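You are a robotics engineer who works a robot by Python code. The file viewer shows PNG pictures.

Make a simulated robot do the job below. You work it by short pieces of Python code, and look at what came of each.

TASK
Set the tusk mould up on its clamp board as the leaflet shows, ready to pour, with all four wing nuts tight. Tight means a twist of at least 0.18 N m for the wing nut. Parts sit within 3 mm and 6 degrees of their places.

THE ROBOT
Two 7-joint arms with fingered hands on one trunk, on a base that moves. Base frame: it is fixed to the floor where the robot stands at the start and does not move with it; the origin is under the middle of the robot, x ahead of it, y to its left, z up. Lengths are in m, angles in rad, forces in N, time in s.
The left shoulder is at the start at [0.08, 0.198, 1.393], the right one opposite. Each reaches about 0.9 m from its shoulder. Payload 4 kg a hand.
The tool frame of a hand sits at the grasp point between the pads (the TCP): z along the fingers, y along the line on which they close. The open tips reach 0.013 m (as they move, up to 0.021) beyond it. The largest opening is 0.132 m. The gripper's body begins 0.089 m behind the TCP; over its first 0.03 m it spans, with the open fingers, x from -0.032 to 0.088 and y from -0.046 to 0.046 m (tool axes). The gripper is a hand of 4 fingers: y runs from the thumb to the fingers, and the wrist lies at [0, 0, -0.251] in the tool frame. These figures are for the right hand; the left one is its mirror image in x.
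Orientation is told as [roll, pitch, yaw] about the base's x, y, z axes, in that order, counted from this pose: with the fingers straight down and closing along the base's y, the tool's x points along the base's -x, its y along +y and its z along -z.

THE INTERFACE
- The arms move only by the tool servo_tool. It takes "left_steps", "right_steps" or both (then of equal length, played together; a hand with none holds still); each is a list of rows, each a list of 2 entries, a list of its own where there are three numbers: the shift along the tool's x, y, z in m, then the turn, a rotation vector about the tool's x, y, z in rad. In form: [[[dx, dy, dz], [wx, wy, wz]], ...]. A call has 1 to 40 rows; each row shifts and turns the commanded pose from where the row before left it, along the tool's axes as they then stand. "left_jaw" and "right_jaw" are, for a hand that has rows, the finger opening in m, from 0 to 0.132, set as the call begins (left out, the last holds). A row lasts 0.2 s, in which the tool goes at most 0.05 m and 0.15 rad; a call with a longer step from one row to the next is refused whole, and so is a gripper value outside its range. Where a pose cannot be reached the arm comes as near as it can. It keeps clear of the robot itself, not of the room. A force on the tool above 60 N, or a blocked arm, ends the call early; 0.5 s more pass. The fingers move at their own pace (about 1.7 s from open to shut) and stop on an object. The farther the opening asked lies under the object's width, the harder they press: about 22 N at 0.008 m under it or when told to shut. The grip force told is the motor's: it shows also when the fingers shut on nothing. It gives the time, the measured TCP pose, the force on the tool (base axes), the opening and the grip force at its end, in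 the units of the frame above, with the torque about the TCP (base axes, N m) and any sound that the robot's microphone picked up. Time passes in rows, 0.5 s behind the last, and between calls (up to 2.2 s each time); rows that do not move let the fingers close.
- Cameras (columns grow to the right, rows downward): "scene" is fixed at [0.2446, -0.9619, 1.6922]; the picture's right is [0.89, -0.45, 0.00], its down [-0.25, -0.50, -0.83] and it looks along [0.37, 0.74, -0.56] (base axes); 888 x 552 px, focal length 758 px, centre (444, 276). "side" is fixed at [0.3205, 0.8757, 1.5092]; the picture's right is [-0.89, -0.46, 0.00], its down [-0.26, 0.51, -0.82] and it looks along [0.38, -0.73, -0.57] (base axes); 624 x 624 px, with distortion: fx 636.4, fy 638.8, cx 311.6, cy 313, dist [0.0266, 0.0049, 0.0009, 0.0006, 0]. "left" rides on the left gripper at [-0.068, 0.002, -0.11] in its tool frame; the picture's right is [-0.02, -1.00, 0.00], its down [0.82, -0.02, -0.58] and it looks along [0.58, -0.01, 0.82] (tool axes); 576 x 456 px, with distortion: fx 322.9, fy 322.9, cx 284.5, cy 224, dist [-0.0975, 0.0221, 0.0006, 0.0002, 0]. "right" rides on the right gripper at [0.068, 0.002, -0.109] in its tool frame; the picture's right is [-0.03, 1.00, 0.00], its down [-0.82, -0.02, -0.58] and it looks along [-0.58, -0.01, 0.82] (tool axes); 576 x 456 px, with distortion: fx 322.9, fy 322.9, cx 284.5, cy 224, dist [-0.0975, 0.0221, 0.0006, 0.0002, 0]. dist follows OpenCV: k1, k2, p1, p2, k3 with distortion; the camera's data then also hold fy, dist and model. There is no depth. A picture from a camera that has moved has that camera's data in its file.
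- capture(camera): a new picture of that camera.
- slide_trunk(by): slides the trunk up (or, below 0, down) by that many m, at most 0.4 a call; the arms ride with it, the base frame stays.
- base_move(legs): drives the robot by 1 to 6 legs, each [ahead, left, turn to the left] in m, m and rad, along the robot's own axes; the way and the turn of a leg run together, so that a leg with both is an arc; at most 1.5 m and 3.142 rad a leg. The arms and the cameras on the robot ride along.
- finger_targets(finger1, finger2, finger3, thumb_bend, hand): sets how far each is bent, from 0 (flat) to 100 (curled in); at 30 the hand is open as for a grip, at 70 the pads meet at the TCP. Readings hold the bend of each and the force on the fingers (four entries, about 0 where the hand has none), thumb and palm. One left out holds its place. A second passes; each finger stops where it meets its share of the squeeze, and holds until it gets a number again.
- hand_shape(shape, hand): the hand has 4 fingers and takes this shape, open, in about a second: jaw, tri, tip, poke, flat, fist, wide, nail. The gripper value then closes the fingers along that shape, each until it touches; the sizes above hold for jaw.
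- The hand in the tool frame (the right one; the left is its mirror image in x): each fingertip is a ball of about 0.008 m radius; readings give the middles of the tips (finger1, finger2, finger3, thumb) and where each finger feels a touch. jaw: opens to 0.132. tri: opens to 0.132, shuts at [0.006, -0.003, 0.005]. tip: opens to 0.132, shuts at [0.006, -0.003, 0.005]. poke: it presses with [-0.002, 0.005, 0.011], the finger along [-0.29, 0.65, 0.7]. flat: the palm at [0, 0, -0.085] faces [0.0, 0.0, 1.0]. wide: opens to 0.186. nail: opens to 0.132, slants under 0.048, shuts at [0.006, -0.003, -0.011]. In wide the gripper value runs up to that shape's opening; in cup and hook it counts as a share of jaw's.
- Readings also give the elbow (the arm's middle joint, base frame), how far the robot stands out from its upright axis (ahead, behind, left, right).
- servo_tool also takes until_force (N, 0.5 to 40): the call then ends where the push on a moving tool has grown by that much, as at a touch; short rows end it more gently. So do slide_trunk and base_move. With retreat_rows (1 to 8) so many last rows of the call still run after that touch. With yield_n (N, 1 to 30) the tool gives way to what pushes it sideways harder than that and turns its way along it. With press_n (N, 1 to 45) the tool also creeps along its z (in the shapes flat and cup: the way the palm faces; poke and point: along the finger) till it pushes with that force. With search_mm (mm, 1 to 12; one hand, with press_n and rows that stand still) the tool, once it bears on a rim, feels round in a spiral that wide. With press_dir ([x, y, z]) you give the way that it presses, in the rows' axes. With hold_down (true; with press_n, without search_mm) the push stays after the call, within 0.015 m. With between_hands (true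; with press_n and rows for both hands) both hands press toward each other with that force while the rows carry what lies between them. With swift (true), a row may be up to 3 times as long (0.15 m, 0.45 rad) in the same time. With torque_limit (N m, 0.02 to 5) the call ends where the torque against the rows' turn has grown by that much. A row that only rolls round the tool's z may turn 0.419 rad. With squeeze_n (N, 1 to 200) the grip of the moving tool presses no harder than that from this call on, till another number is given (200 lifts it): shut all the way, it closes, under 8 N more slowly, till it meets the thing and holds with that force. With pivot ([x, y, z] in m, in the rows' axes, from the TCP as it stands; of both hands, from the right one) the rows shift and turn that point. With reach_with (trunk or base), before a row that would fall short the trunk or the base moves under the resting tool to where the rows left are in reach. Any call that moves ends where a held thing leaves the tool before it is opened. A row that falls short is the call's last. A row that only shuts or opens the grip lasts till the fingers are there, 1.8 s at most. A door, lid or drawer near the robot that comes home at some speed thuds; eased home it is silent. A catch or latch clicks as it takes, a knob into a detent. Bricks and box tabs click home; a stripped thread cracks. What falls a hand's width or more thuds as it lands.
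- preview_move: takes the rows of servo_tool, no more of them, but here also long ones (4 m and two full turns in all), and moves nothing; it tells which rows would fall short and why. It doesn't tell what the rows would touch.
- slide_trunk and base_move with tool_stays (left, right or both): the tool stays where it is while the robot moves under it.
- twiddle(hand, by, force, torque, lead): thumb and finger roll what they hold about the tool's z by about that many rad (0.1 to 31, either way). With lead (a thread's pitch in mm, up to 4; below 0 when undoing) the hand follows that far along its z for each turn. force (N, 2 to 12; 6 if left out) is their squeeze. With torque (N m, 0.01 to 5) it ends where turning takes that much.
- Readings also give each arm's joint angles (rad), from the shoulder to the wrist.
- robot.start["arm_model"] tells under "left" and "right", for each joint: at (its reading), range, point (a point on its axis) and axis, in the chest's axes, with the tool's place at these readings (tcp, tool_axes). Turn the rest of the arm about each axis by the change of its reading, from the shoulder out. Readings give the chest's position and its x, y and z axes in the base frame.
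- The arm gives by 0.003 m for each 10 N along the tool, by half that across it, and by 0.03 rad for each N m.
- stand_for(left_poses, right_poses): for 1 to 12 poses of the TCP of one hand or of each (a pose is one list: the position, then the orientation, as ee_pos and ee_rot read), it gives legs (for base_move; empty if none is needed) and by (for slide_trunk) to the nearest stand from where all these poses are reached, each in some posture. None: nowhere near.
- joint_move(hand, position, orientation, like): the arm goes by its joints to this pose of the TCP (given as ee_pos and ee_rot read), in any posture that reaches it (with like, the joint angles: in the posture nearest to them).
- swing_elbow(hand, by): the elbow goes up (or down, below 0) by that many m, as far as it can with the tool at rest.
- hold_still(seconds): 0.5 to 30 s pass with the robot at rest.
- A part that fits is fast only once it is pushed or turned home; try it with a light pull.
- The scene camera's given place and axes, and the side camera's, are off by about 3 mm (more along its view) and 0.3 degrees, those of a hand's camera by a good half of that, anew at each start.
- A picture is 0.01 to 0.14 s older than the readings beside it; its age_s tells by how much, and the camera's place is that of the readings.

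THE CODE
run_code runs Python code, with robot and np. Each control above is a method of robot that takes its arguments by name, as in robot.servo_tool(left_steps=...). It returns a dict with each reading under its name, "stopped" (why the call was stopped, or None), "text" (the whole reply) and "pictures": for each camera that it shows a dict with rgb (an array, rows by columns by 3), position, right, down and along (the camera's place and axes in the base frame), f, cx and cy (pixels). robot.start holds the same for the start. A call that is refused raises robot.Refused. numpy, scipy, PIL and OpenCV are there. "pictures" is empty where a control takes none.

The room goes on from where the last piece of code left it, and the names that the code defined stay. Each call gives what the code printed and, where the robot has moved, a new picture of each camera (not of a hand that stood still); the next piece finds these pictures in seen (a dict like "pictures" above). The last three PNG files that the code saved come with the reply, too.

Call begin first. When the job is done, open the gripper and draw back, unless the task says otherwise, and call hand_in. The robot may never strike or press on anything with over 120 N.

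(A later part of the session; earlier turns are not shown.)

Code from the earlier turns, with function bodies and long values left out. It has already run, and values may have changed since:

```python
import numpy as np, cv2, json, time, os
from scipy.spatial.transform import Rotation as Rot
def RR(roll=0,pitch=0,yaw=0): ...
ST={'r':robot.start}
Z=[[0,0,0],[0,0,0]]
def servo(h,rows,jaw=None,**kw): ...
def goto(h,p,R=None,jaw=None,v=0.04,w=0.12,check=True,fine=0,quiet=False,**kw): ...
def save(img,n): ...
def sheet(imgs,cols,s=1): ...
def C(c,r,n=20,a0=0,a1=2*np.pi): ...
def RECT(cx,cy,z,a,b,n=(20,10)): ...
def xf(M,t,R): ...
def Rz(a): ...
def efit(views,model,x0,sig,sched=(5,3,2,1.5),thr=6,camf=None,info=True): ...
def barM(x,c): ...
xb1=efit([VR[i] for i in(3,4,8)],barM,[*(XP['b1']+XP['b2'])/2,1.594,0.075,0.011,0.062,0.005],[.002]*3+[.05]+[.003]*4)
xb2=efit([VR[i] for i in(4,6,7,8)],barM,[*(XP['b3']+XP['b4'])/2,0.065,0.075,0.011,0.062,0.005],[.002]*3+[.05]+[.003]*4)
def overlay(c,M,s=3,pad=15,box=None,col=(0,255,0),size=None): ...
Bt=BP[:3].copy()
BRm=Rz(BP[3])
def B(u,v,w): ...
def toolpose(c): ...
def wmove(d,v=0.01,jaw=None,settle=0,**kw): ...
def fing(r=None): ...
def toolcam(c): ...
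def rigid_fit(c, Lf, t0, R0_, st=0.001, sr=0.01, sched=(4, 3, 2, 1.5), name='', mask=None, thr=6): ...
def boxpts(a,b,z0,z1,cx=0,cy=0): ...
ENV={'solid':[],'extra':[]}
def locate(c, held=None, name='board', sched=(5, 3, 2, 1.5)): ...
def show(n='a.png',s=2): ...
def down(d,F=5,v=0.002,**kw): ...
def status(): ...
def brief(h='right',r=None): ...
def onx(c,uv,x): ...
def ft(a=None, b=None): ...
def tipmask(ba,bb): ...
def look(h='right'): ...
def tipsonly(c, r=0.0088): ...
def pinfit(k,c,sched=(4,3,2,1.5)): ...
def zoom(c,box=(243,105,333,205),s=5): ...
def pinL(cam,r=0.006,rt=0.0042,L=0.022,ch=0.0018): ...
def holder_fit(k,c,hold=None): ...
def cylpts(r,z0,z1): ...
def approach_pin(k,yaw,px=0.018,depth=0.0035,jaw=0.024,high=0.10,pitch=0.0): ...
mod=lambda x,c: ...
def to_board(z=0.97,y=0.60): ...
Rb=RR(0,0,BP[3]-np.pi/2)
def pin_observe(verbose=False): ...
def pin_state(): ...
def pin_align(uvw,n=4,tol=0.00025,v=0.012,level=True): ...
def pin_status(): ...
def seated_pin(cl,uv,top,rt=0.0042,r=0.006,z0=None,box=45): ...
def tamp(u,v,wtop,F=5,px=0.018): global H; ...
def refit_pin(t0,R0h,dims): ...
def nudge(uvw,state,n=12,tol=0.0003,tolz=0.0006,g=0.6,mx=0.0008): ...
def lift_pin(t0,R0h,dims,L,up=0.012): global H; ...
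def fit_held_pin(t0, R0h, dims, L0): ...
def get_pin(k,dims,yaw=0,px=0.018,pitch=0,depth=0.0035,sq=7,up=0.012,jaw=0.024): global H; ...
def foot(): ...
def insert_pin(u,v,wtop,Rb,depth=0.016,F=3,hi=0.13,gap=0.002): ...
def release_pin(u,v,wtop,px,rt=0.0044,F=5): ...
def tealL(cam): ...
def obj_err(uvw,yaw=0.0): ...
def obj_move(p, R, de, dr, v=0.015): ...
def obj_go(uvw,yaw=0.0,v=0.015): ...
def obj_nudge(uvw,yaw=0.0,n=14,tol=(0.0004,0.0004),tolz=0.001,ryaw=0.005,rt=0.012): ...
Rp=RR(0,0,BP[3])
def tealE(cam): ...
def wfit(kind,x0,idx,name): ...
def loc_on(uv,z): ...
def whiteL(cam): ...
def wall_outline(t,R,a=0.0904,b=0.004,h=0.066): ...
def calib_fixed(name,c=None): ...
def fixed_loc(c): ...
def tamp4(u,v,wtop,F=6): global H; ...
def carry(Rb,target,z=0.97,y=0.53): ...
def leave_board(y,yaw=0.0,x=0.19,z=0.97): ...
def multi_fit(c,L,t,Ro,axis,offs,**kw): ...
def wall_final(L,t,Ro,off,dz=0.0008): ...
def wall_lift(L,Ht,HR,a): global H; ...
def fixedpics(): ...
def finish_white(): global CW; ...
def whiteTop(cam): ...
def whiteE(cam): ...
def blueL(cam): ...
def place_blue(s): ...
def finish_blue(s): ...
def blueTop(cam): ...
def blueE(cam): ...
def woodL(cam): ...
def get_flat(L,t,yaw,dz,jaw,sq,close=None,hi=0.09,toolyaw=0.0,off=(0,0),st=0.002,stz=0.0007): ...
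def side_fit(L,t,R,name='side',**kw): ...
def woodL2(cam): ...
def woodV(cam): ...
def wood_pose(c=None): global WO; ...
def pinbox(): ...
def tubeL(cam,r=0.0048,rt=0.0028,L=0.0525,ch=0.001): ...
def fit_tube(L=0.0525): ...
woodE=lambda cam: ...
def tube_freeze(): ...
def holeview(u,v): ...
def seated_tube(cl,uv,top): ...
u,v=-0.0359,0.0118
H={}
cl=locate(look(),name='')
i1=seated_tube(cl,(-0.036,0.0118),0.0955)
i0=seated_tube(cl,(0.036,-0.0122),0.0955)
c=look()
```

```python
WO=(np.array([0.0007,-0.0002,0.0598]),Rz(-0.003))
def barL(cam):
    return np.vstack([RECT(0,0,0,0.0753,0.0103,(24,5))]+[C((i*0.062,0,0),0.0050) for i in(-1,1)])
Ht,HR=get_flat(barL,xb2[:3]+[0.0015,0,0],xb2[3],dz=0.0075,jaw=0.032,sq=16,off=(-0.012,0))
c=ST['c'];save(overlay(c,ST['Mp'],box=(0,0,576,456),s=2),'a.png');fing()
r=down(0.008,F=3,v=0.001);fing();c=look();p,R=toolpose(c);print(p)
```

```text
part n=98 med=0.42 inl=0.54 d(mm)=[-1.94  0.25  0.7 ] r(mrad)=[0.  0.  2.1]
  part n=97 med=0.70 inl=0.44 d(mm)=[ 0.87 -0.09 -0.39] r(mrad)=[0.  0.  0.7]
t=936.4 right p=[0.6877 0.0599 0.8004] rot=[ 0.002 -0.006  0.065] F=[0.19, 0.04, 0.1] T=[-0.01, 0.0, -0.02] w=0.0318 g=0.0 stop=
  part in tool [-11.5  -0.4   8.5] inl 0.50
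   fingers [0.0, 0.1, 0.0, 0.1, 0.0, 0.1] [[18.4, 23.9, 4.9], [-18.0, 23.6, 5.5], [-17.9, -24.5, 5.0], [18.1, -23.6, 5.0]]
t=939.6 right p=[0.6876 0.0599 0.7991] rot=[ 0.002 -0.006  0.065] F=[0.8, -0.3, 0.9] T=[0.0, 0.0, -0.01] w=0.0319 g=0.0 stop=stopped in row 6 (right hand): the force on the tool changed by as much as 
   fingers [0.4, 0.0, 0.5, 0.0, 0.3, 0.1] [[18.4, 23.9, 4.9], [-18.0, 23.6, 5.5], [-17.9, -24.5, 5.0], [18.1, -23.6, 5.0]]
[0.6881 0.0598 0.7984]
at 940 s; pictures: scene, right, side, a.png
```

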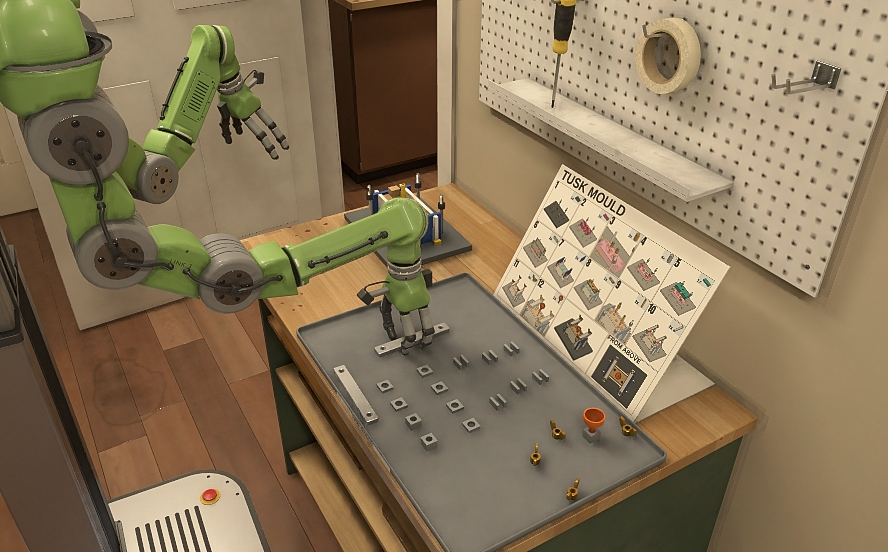

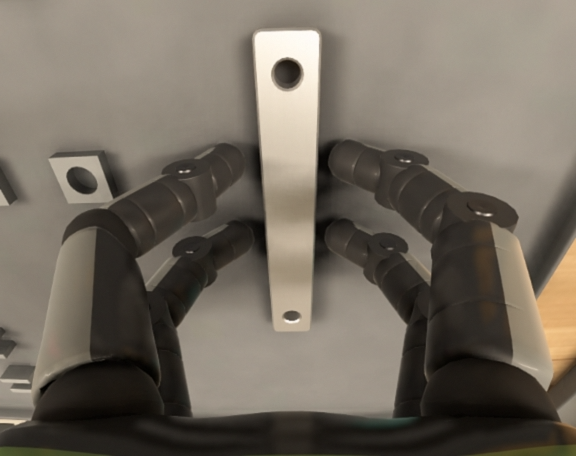

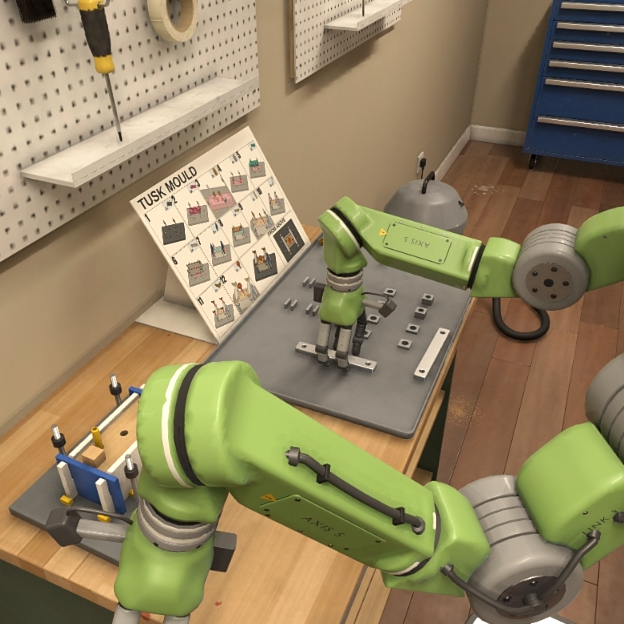

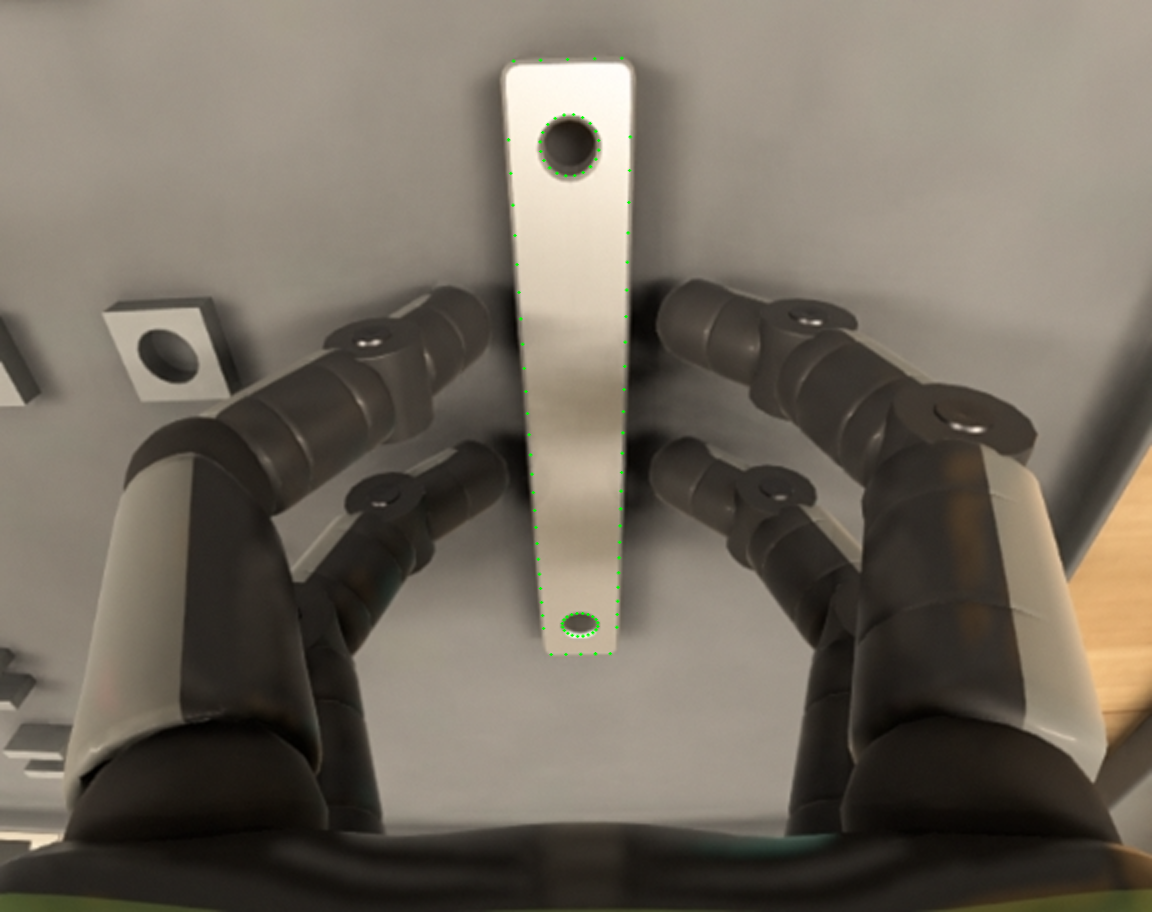

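```python
servo('right',[Z],0.012,squeeze_n=16);servo('right',[Z,Z,Z]);brief();fing()
c1=look();Ht0,HR0=rigid_fit(toolcam(c1),barL,Ht-[0,0,0.002],HR,st=0.001,sr=np.array([0.002,0.002,0.01]),name='closed',mask=tipsonly(c1));print(Ht0*1e3)
wmove([0,0,0.008],v=0.002,settle=3);brief();fing()
c2=look();Ht1,HR1=rigid_fit(toolcam(c2),barL,Ht0,HR0,st=0.001,sr=np.array([0.002,0.01,0.01]),name='lifted',mask=tipsonly(c2));print(Ht1*1e3)
save(sheet([zoom(c1,(200,10,380,350),3),zoom(c2,(200,10,380,350),3),overlay(toolcam(c2),ST['M'],box=(200,10,380,350),s=3)],3),'a.png')
```

```text
t=941.0 right p=[0.687  0.0591 0.798 ] rot=[ 0.002 -0.006  0.065] F=[0.02, 0.19, 0.38] T=[-0.02, -0.01, -0.02] w=0.0195 g=16.5 stop=
   fingers [13.7, 13.5, 12.9, 0.1, 14.1, 0.1] [[18.2, 15.5, 3.7], [-17.8, 16.2, 5.4], [-18.1, -16.2, 3.9], [18.5, -15.8, 3.5]]
  closed n=85 med=0.40 inl=0.58 d(mm)=[ 0.07  0.31 -2.23] r(mrad)=[0.  1.  4.4]
[-11.4709  -0.0437   4.243 ]
t=942.5 right p=[0.6874 0.0585 0.8063] rot=[ 0.002 -0.006  0.065] F=[0.05, 0.0, -0.58] T=[0.02, 0.02, -0.01] w=0.0195 g=16.2 stop=
   fingers [13.7, 13.4, 12.9, 0.0, 14.1, 0.0] [[18.2, 15.5, 3.7], [-17.8, 16.2, 5.4], [-18.1, -16.2, 3.9], [18.5, -15.8, 3.5]]
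  lifted n=84 med=0.34 inl=0.58 d(mm)=[-0.01  0.01 -0.06] r(mrad)=[0.1 1.2 0.1]
[-11.485   -0.0342   4.1876]
at 943 s; pictures: scene, right, side, a.png
```

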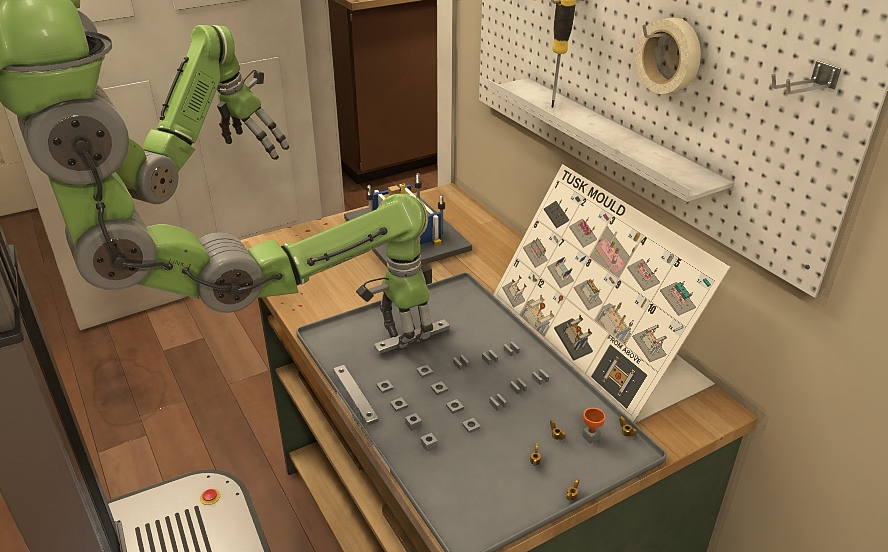

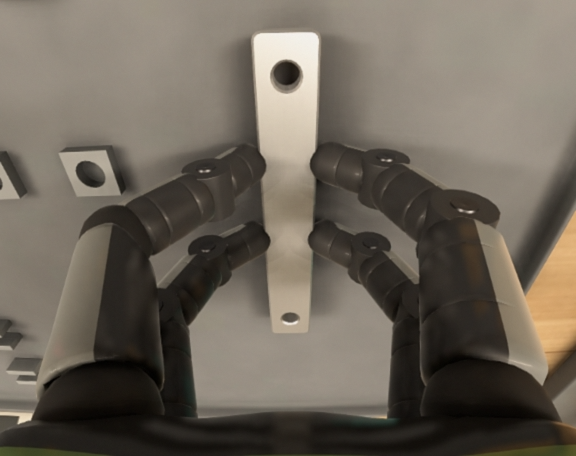

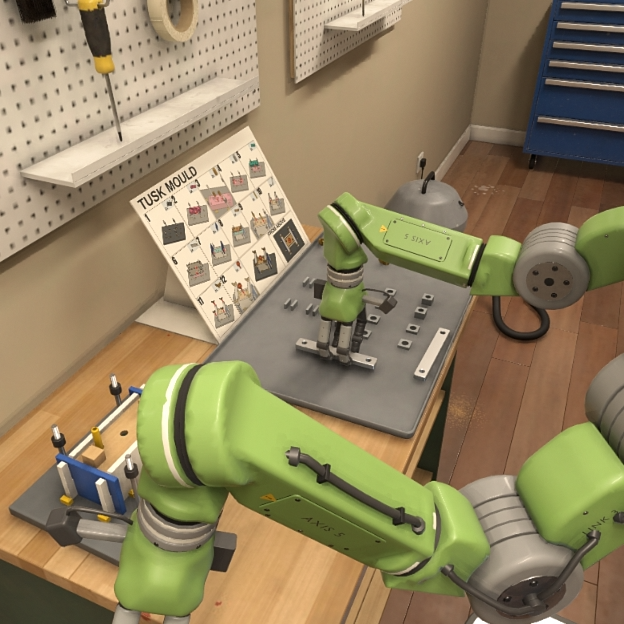

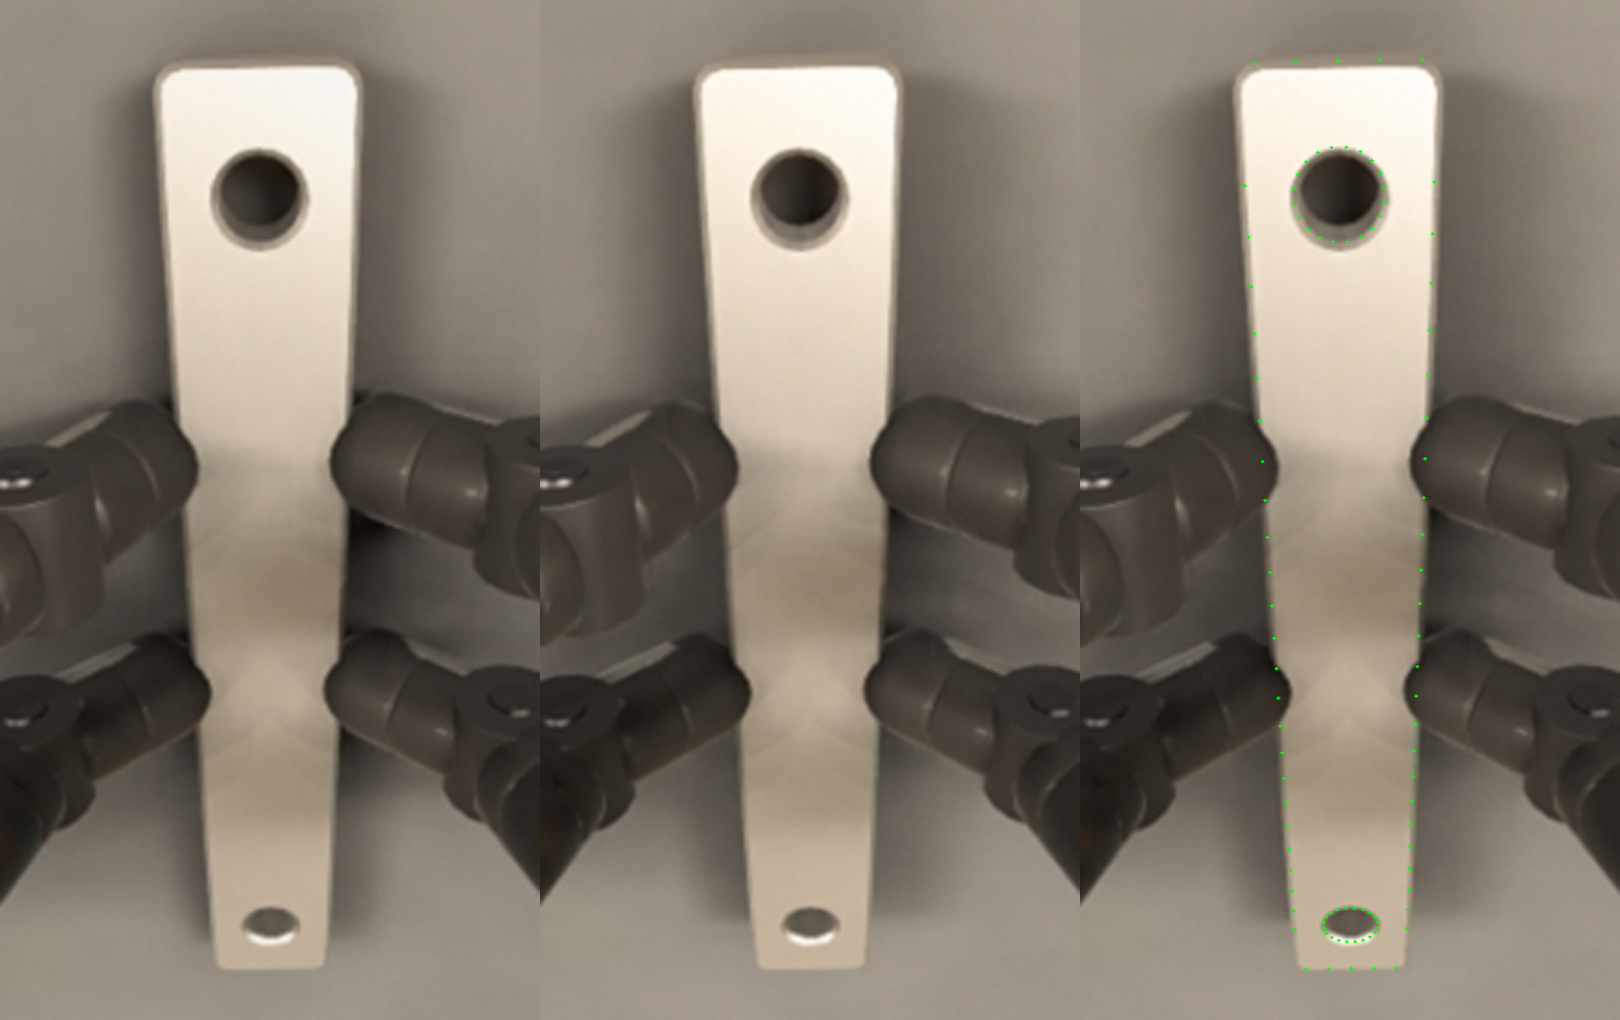

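```python
wmove([0,0,0.06],v=0.01,settle=2);c=look();cc=toolcam(c);cc['mask']=tipsonly(c)
def barP(a,b,r): return np.vstack([RECT(0,0,0,a,b,(24,5))]+[C((i*0.062,0,0),r) for i in(-1,1)])
mod=lambda x,c:xf(barP(*x[6:9]),Ht1+x[:3],Rot.from_rotvec(x[3:6]).as_matrix()@HR1)
x=efit([cc],mod,[0,0,0,0,0,0,0.0748,0.0100,0.0054],[.001,.001,.002,0.002,.01,.01,.0005,.0005,.0003],sched=(3,2,1.5));print(ST['sd'])
BARD=x[6:9].copy();barL=lambda cam:barP(*BARD)
H=dict(t=Ht1+x[:3],R=Rot.from_rotvec(x[3:6]).as_matrix()@HR1,L=barL,pts=boxpts(0.076,0.011,-0.010,0),mask=cc['mask'],st=0.0002,sr=np.array([0.0003,0.001,0.002]),sched=(2,1.5))
print(H['t']*1e3,Rot.from_matrix(H['R']).as_rotvec());save(overlay(cc,mod(x,cc),box=(200,10,380,350),s=3),'b.png')
# the bar's long axis is along v: its yaw in the board frame is -90 deg
print(np.round(Rot.from_matrix(BRm.T@Rb@H['R']).as_rotvec(),3))
carry(Rb,B(-0.058,0,0.14)-Rb@H['t'],z=0.99)
o=status();show()
```

```text
fit n=82 med=0.12 inl=0.90 [-0.0004  0.     -0.0007 -0.0002  0.009  -0.0004  0.075   0.0101  0.0053]
[0.0001 0.     0.0004 0.0039 0.0048 0.0006 0.0001 0.0001 0.    ]
[-11.8411  -0.0093   3.474 ] [ 0.0066 -3.1249 -0.0016]
[ 0.012  0.014 -1.575]
base [0.2336, 0.5297, -0.004] chest [0.2348, 0.5365, 1.3226] None
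  obj at mm [-60.32  -0.17 139.8 ] rot [   11.3    10.1 -1576.4] held t [-11.8  -0.2   3.3] F [0.1, -0.2, -1.3] inl 0.91
at 951 s; pictures: scene, right, left, side, b.png, a.png
```

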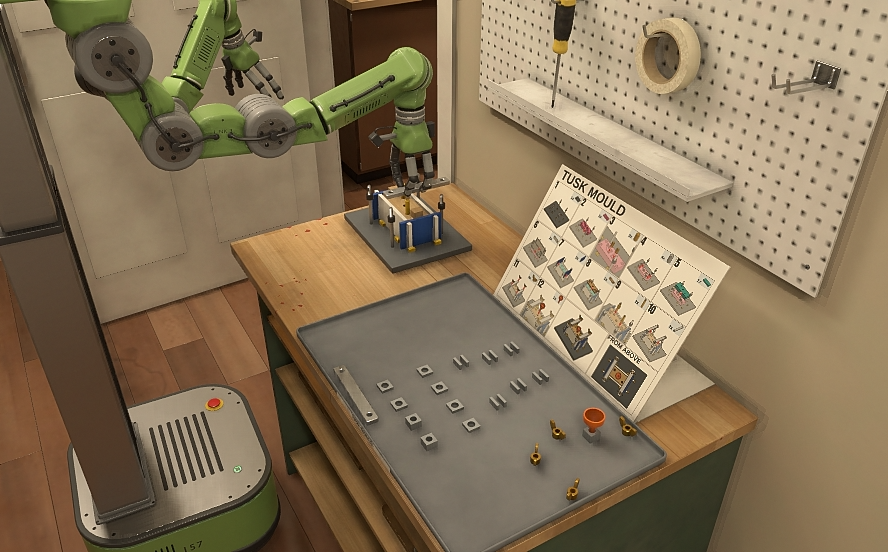

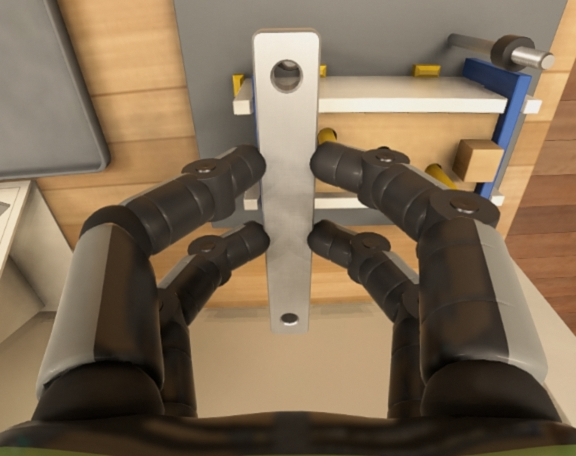

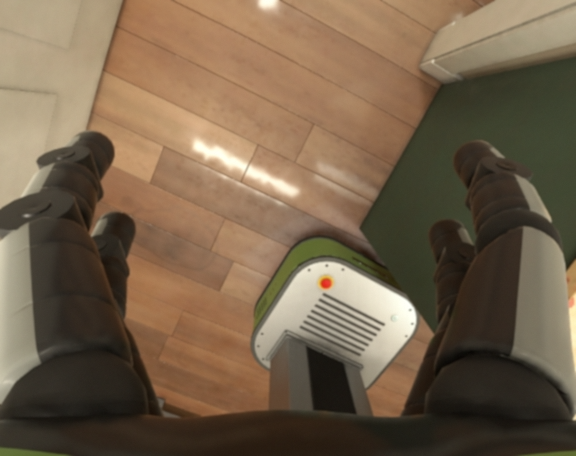

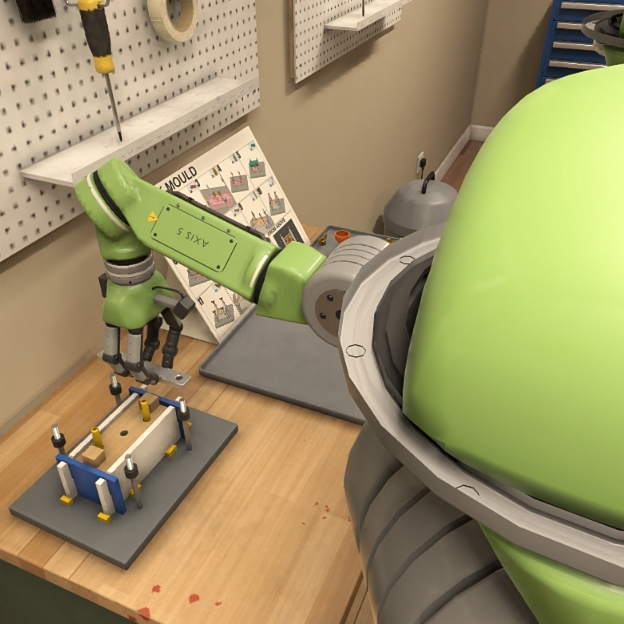

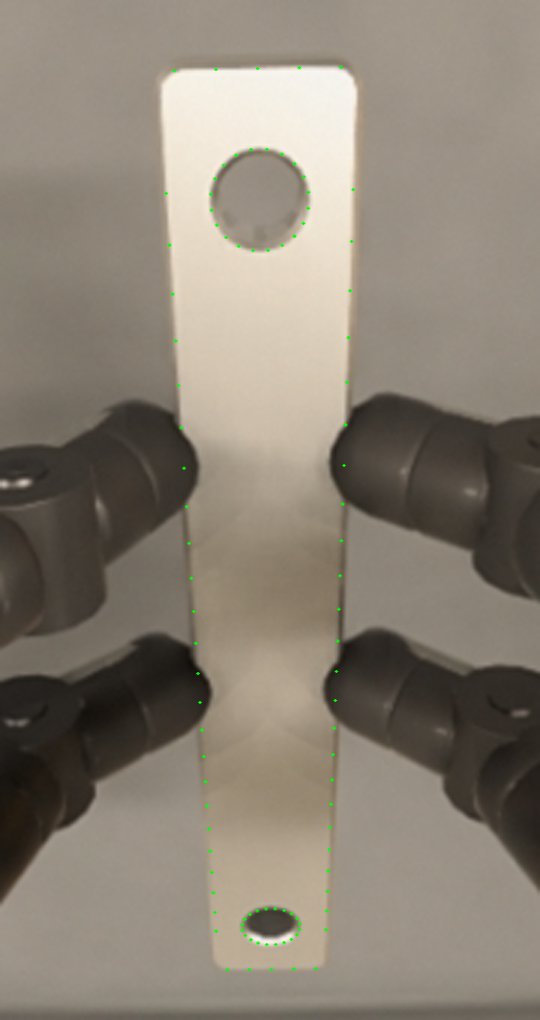

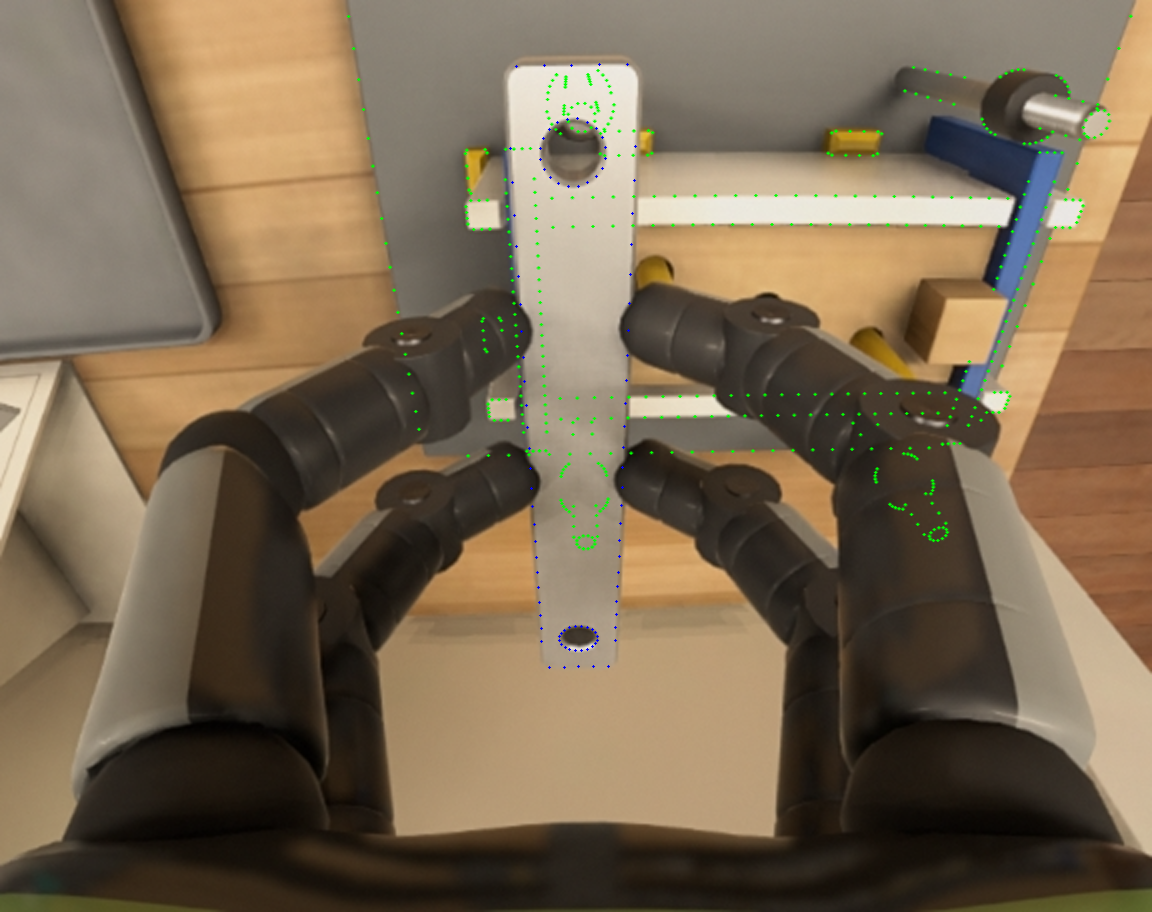

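```python
yb=-np.pi/2
obj_go([-0.058,0,0.122],yb);status()
obj_go([-0.058,0,0.1145],yb,v=0.004)
obj_nudge([-0.058,0,0.114],yb,ryaw=0.004,tol=(0.0003,0.0003));status();show()
save(zoom(ST['c'],(245,25,330,110),8),'b.png')
```

```text
obj at mm [-57.42  -0.48 121.51] rot [   -3.     -0.7 -1575.9] held t [-11.9  -0.2   3.3] F [0.4, 0.7, -0.8] inl 0.89
  nudge True 3 [0.2, 0.7, 0.5, -2.6, 2.2, -7.0] [0.3, -0.1, 0.8, -2.0, 1.7, 2.8] n 194 inl 0.86
  obj at mm [-57.69  -0.05 114.79] rot [   -3.1    -0.3 -1568.1] held t [-11.9  -0.2   3.4] F [-0.4, 0.0, -0.9] inl 0.86
at 953 s; pictures: scene, right, side, a.png, b.png
```

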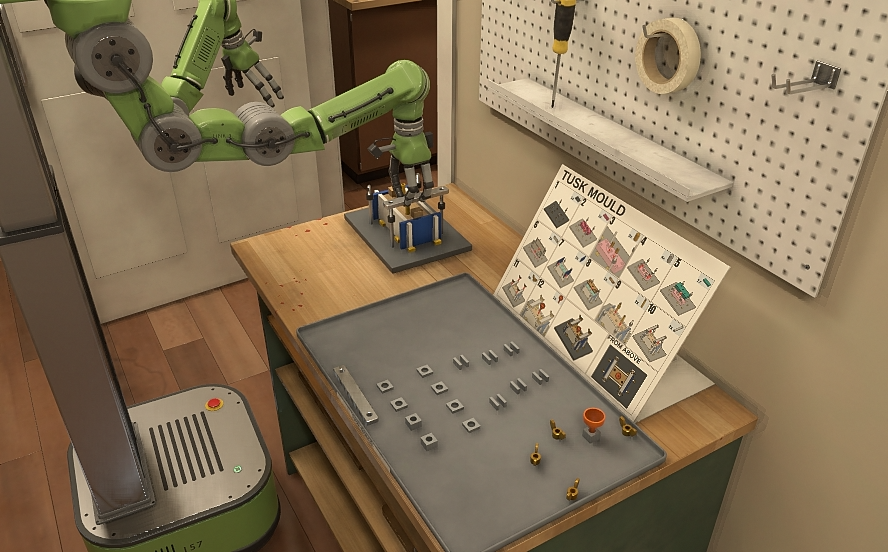

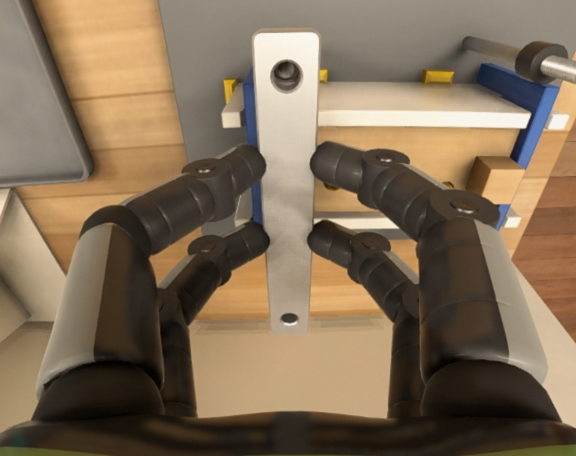

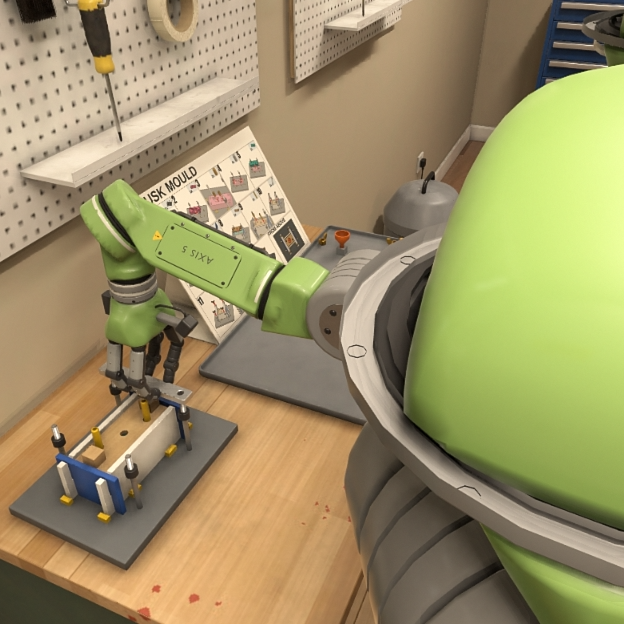

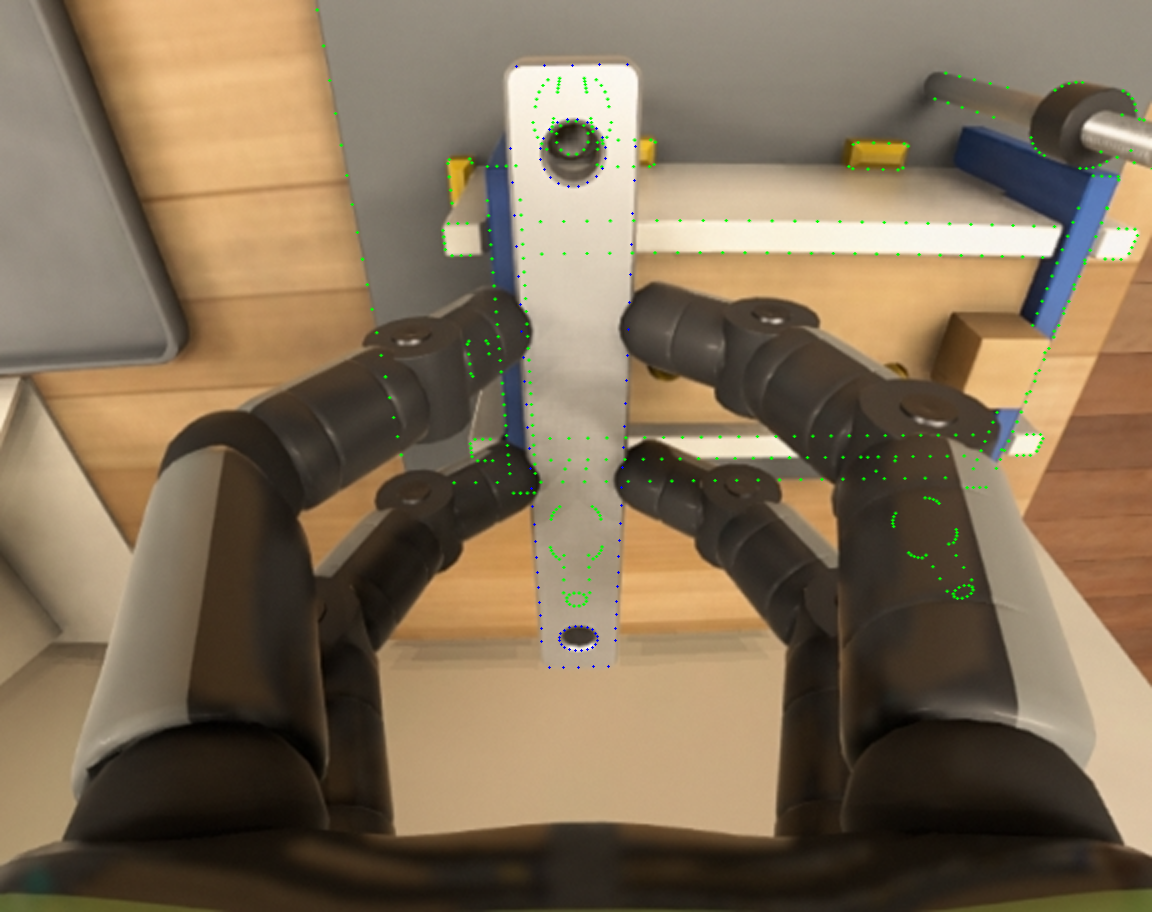

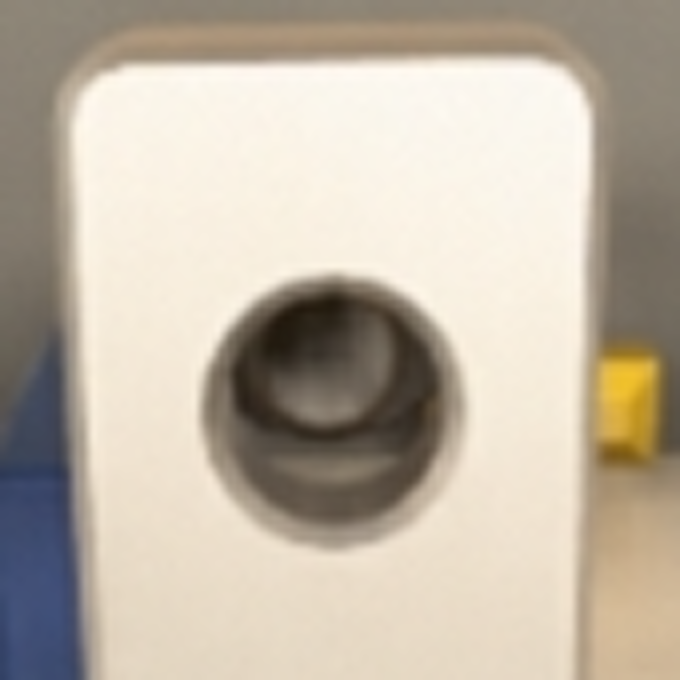

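```python
r=down(0.014,F=4,v=0.001);status();fing();i0=zoom(ST['c'],(245,25,330,110),5);ims=[i0]
if not r['stopped']:
    r=down(0.02,F=4,v=0.0015);status();fing();ims.append(zoom(ST['c'],(245,25,330,110),5))
save(sheet(ims,2),'b.png')
```

```text
t=956.5 right p=[0.844  0.3691 0.8988] rot=[-0.002 -0.013  0.037] F=[-0.5, -0.2, -0.4] T=[-0.02, 0.0, 0.0] w=0.0201 g=16.4 stop=
  obj at mm [-58.05  -0.54  99.95] rot [   -2.      0.1 -1568.9] held t [-11.9  -0.2   3.4] F [-0.5, -0.2, -0.4] inl 0.86
   fingers [13.2, 15.0, 14.1, 0.0, 14.1, 0.0] [[18.2, 15.5, 3.7], [-17.7, 15.7, 4.3], [-18.1, -16.2, 3.9], [18.5, -15.8, 3.5]]
t=959.1 right p=[0.8436 0.3709 0.8898] rot=[-0.003 -0.012  0.037] F=[0.8, -0.6, 0.0] T=[0.0, 0.04, -0.01] w=0.0202 g=16.2 stop=stopped in row 10 (right hand): the force on the tool changed by as much as
  obj at mm [-57.49  -0.01  89.95] rot [    9.4    11.8 -1568.7] held t [-11.8  -0.3   3.3] F [0.8, -0.6, 0.0] inl 0.88
   fingers [13.5, 14.8, 14.2, 0.0, 14.5, 0.0] [[18.2, 15.5, 3.7], [-17.7, 15.7, 4.3], [-18.1, -16.2, 3.9], [18.5, -15.8, 3.5]]
at 959 s; pictures: scene, right, side, b.png
```

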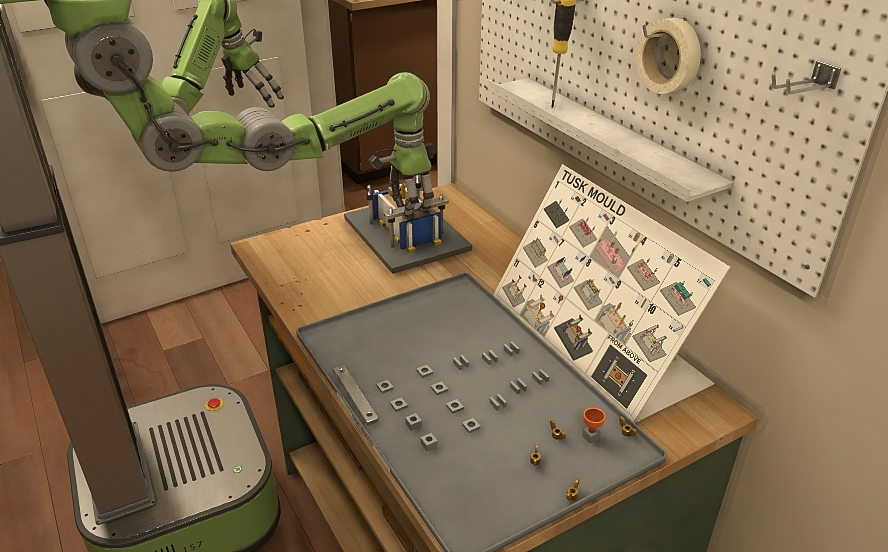

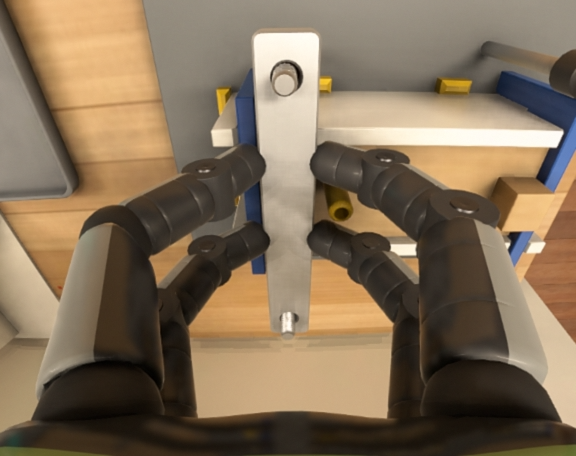

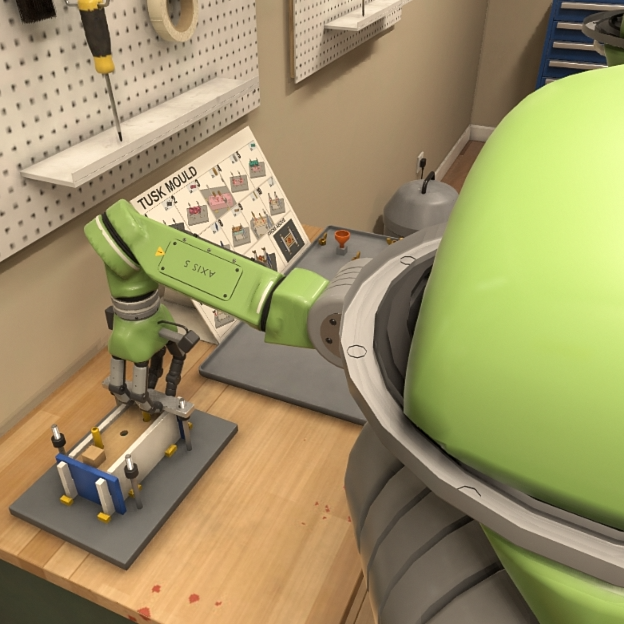

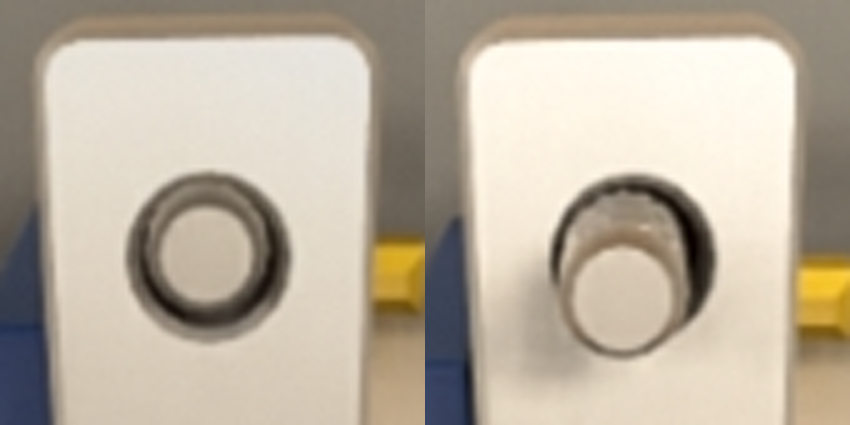

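```python
servo('right',[Z]*5,press_n=3);brief();status()
servo('right',[Z,Z],0.028);wmove([0,0,0.035],v=0.005,settle=1);H={}
def bar_pose(u,cl=None):
    cl=cl or locate(look(),name='');cc=dict(cl);cc['mask']=tipsonly(cl)|cl['mask']
    t,Rq=rigid_fit(cc,barL,B(u,0,0.0885),BRm@Rz(yb),st=np.array([.001,.001,.002]),sr=np.array([0.002,0.01,0.01]),sched=(4,3,2,1.5))
    print('  bar',np.round(BRm.T@(t-Bt)*1e3,2),np.round(Rot.from_matrix(BRm.T@Rq@Rz(-yb)).as_rotvec()*1e3,1),'inl %.2f'%ST['fit']['inl'])
    return overlay(cl,ST['M'],size=700)
save(bar_pose(-0.058),'a.png')
a,b=fixedpics();save(sheet([zoom(a,(340,160,480,280),5),zoom(b,(20,360,240,560),3)],2),'b.png')
```

```text
t=960.2 right p=[0.8436 0.3689 0.8904] rot=[-0.003 -0.012  0.037] F=[0.16, 0.07, 1.58] T=[0.0, 0.06, 0.0] w=0.0202 g=16.3 stop=
  obj at mm [-58.22  -0.17  89.86] rot [    8.7    11.7 -1569.7] held t [-11.9  -0.3   3.2] F [0.8, -0.6, 2.7] inl 0.89
  bar [-58.11  -0.02  90.41] [19.6 -0.8  1.2] inl 0.72
at 964 s; pictures: scene, right, side, a.png, b.png
```

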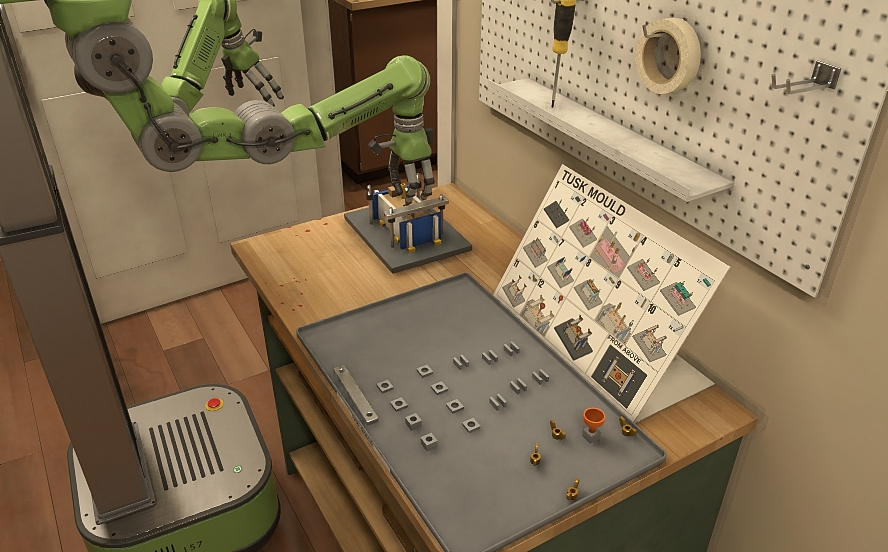

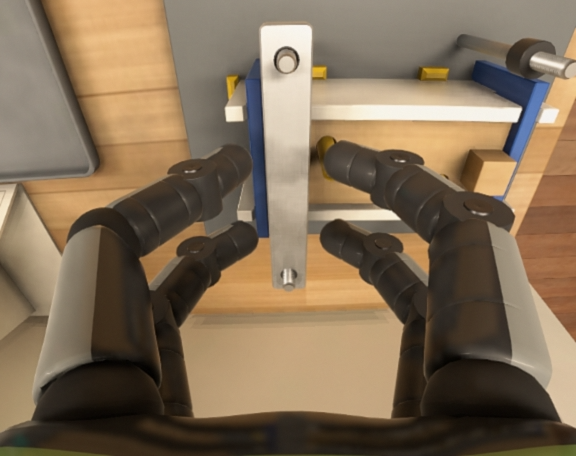

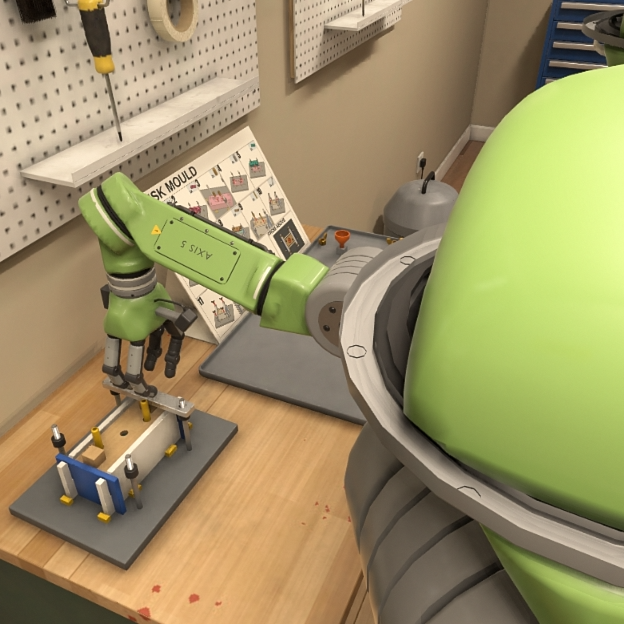

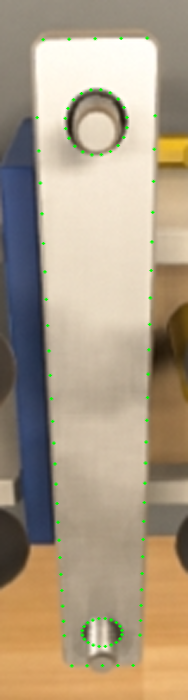

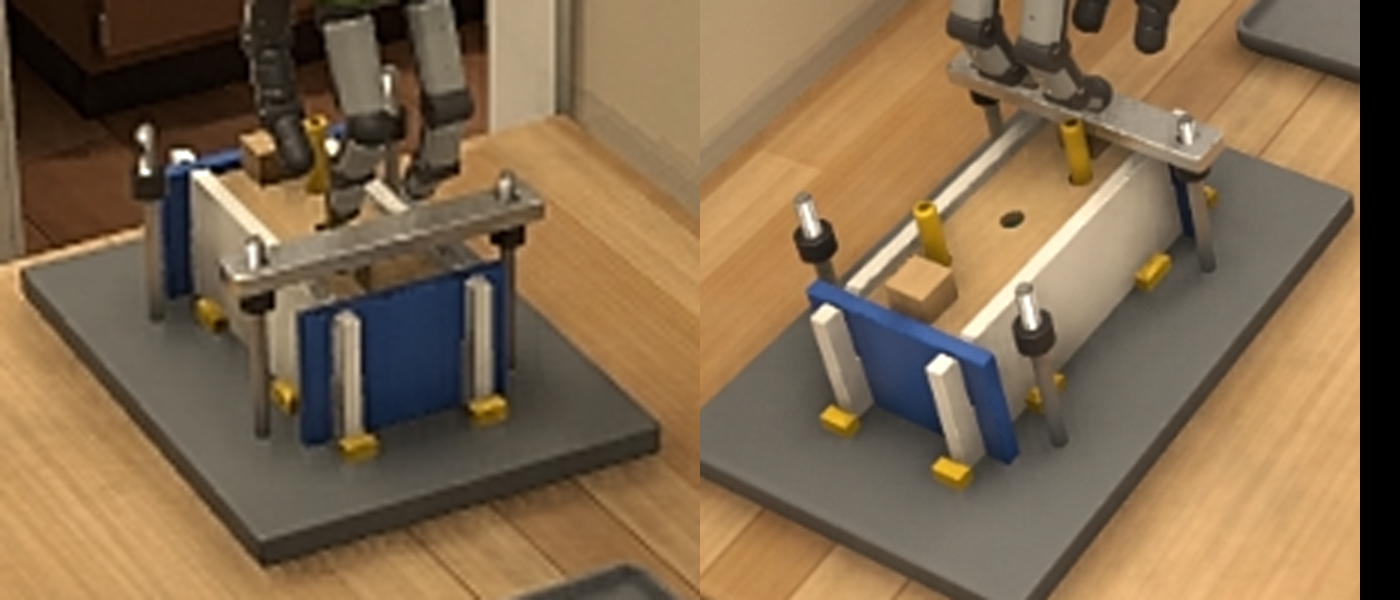

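```python
ENV['solid'].append(((-0.0688,-0.0758,0.079),(-0.0472,0.0758,0.089)))
leave_board(0.13,yaw=1.5946,x=0.08,z=0.99)
goto('right',[0.5484,-0.0303+0.012,0.88],RR(0,0,1.5946),v=0.025,jaw=0.06);servo('right',[Z]*4)
c=look();t,Ro=rigid_fit(c,barL,xb1[:3],Rz(xb1[3]),st=0.002,sr=np.array([0,0,0.02]),name='bar',sched=(6,4,2,1.5));print(t,Rot.from_matrix(Ro).as_rotvec());ca=c;M=ST['M']
goto('right',[0.505,-0.0303+0.012,0.88],RR(0,0,1.5946),v=0.02);servo('right',[Z]*2);cb=look()
save(sheet([overlay(ca,M,box=(200,0,420,260),s=3),overlay(cb,M,box=(120,0,340,260),s=3)],2),'a.png')
```

```text
base [0.0801, 0.1291, 0.002] chest [0.0795, 0.1294, 1.313] None
t=972.6 right p=[ 0.547  -0.0178  0.8816] rot=[-0.002  0.002  1.597] F=[0.3, -0.8, 0.0] T=[0.03, 0.0, -0.01] w=0.06 g=0.0 stop=
  bar n=74 med=0.35 inl=0.61 d(mm)=[ 0.98 -0.06  1.63] r(mrad)=[ 0.   0.  -1.4]
[ 0.5494 -0.0303  0.7949] [0.     0.     1.5932]
t=974.6 right p=[ 0.5053 -0.0189  0.8805] rot=[-0.004  0.     1.599] F=[0.6, 0.1, -0.4] T=[-0.01, -0.02, 0.02] w=0.06 g=0.1 stop=
at 975 s; pictures: scene, right, left, side, a.png
```

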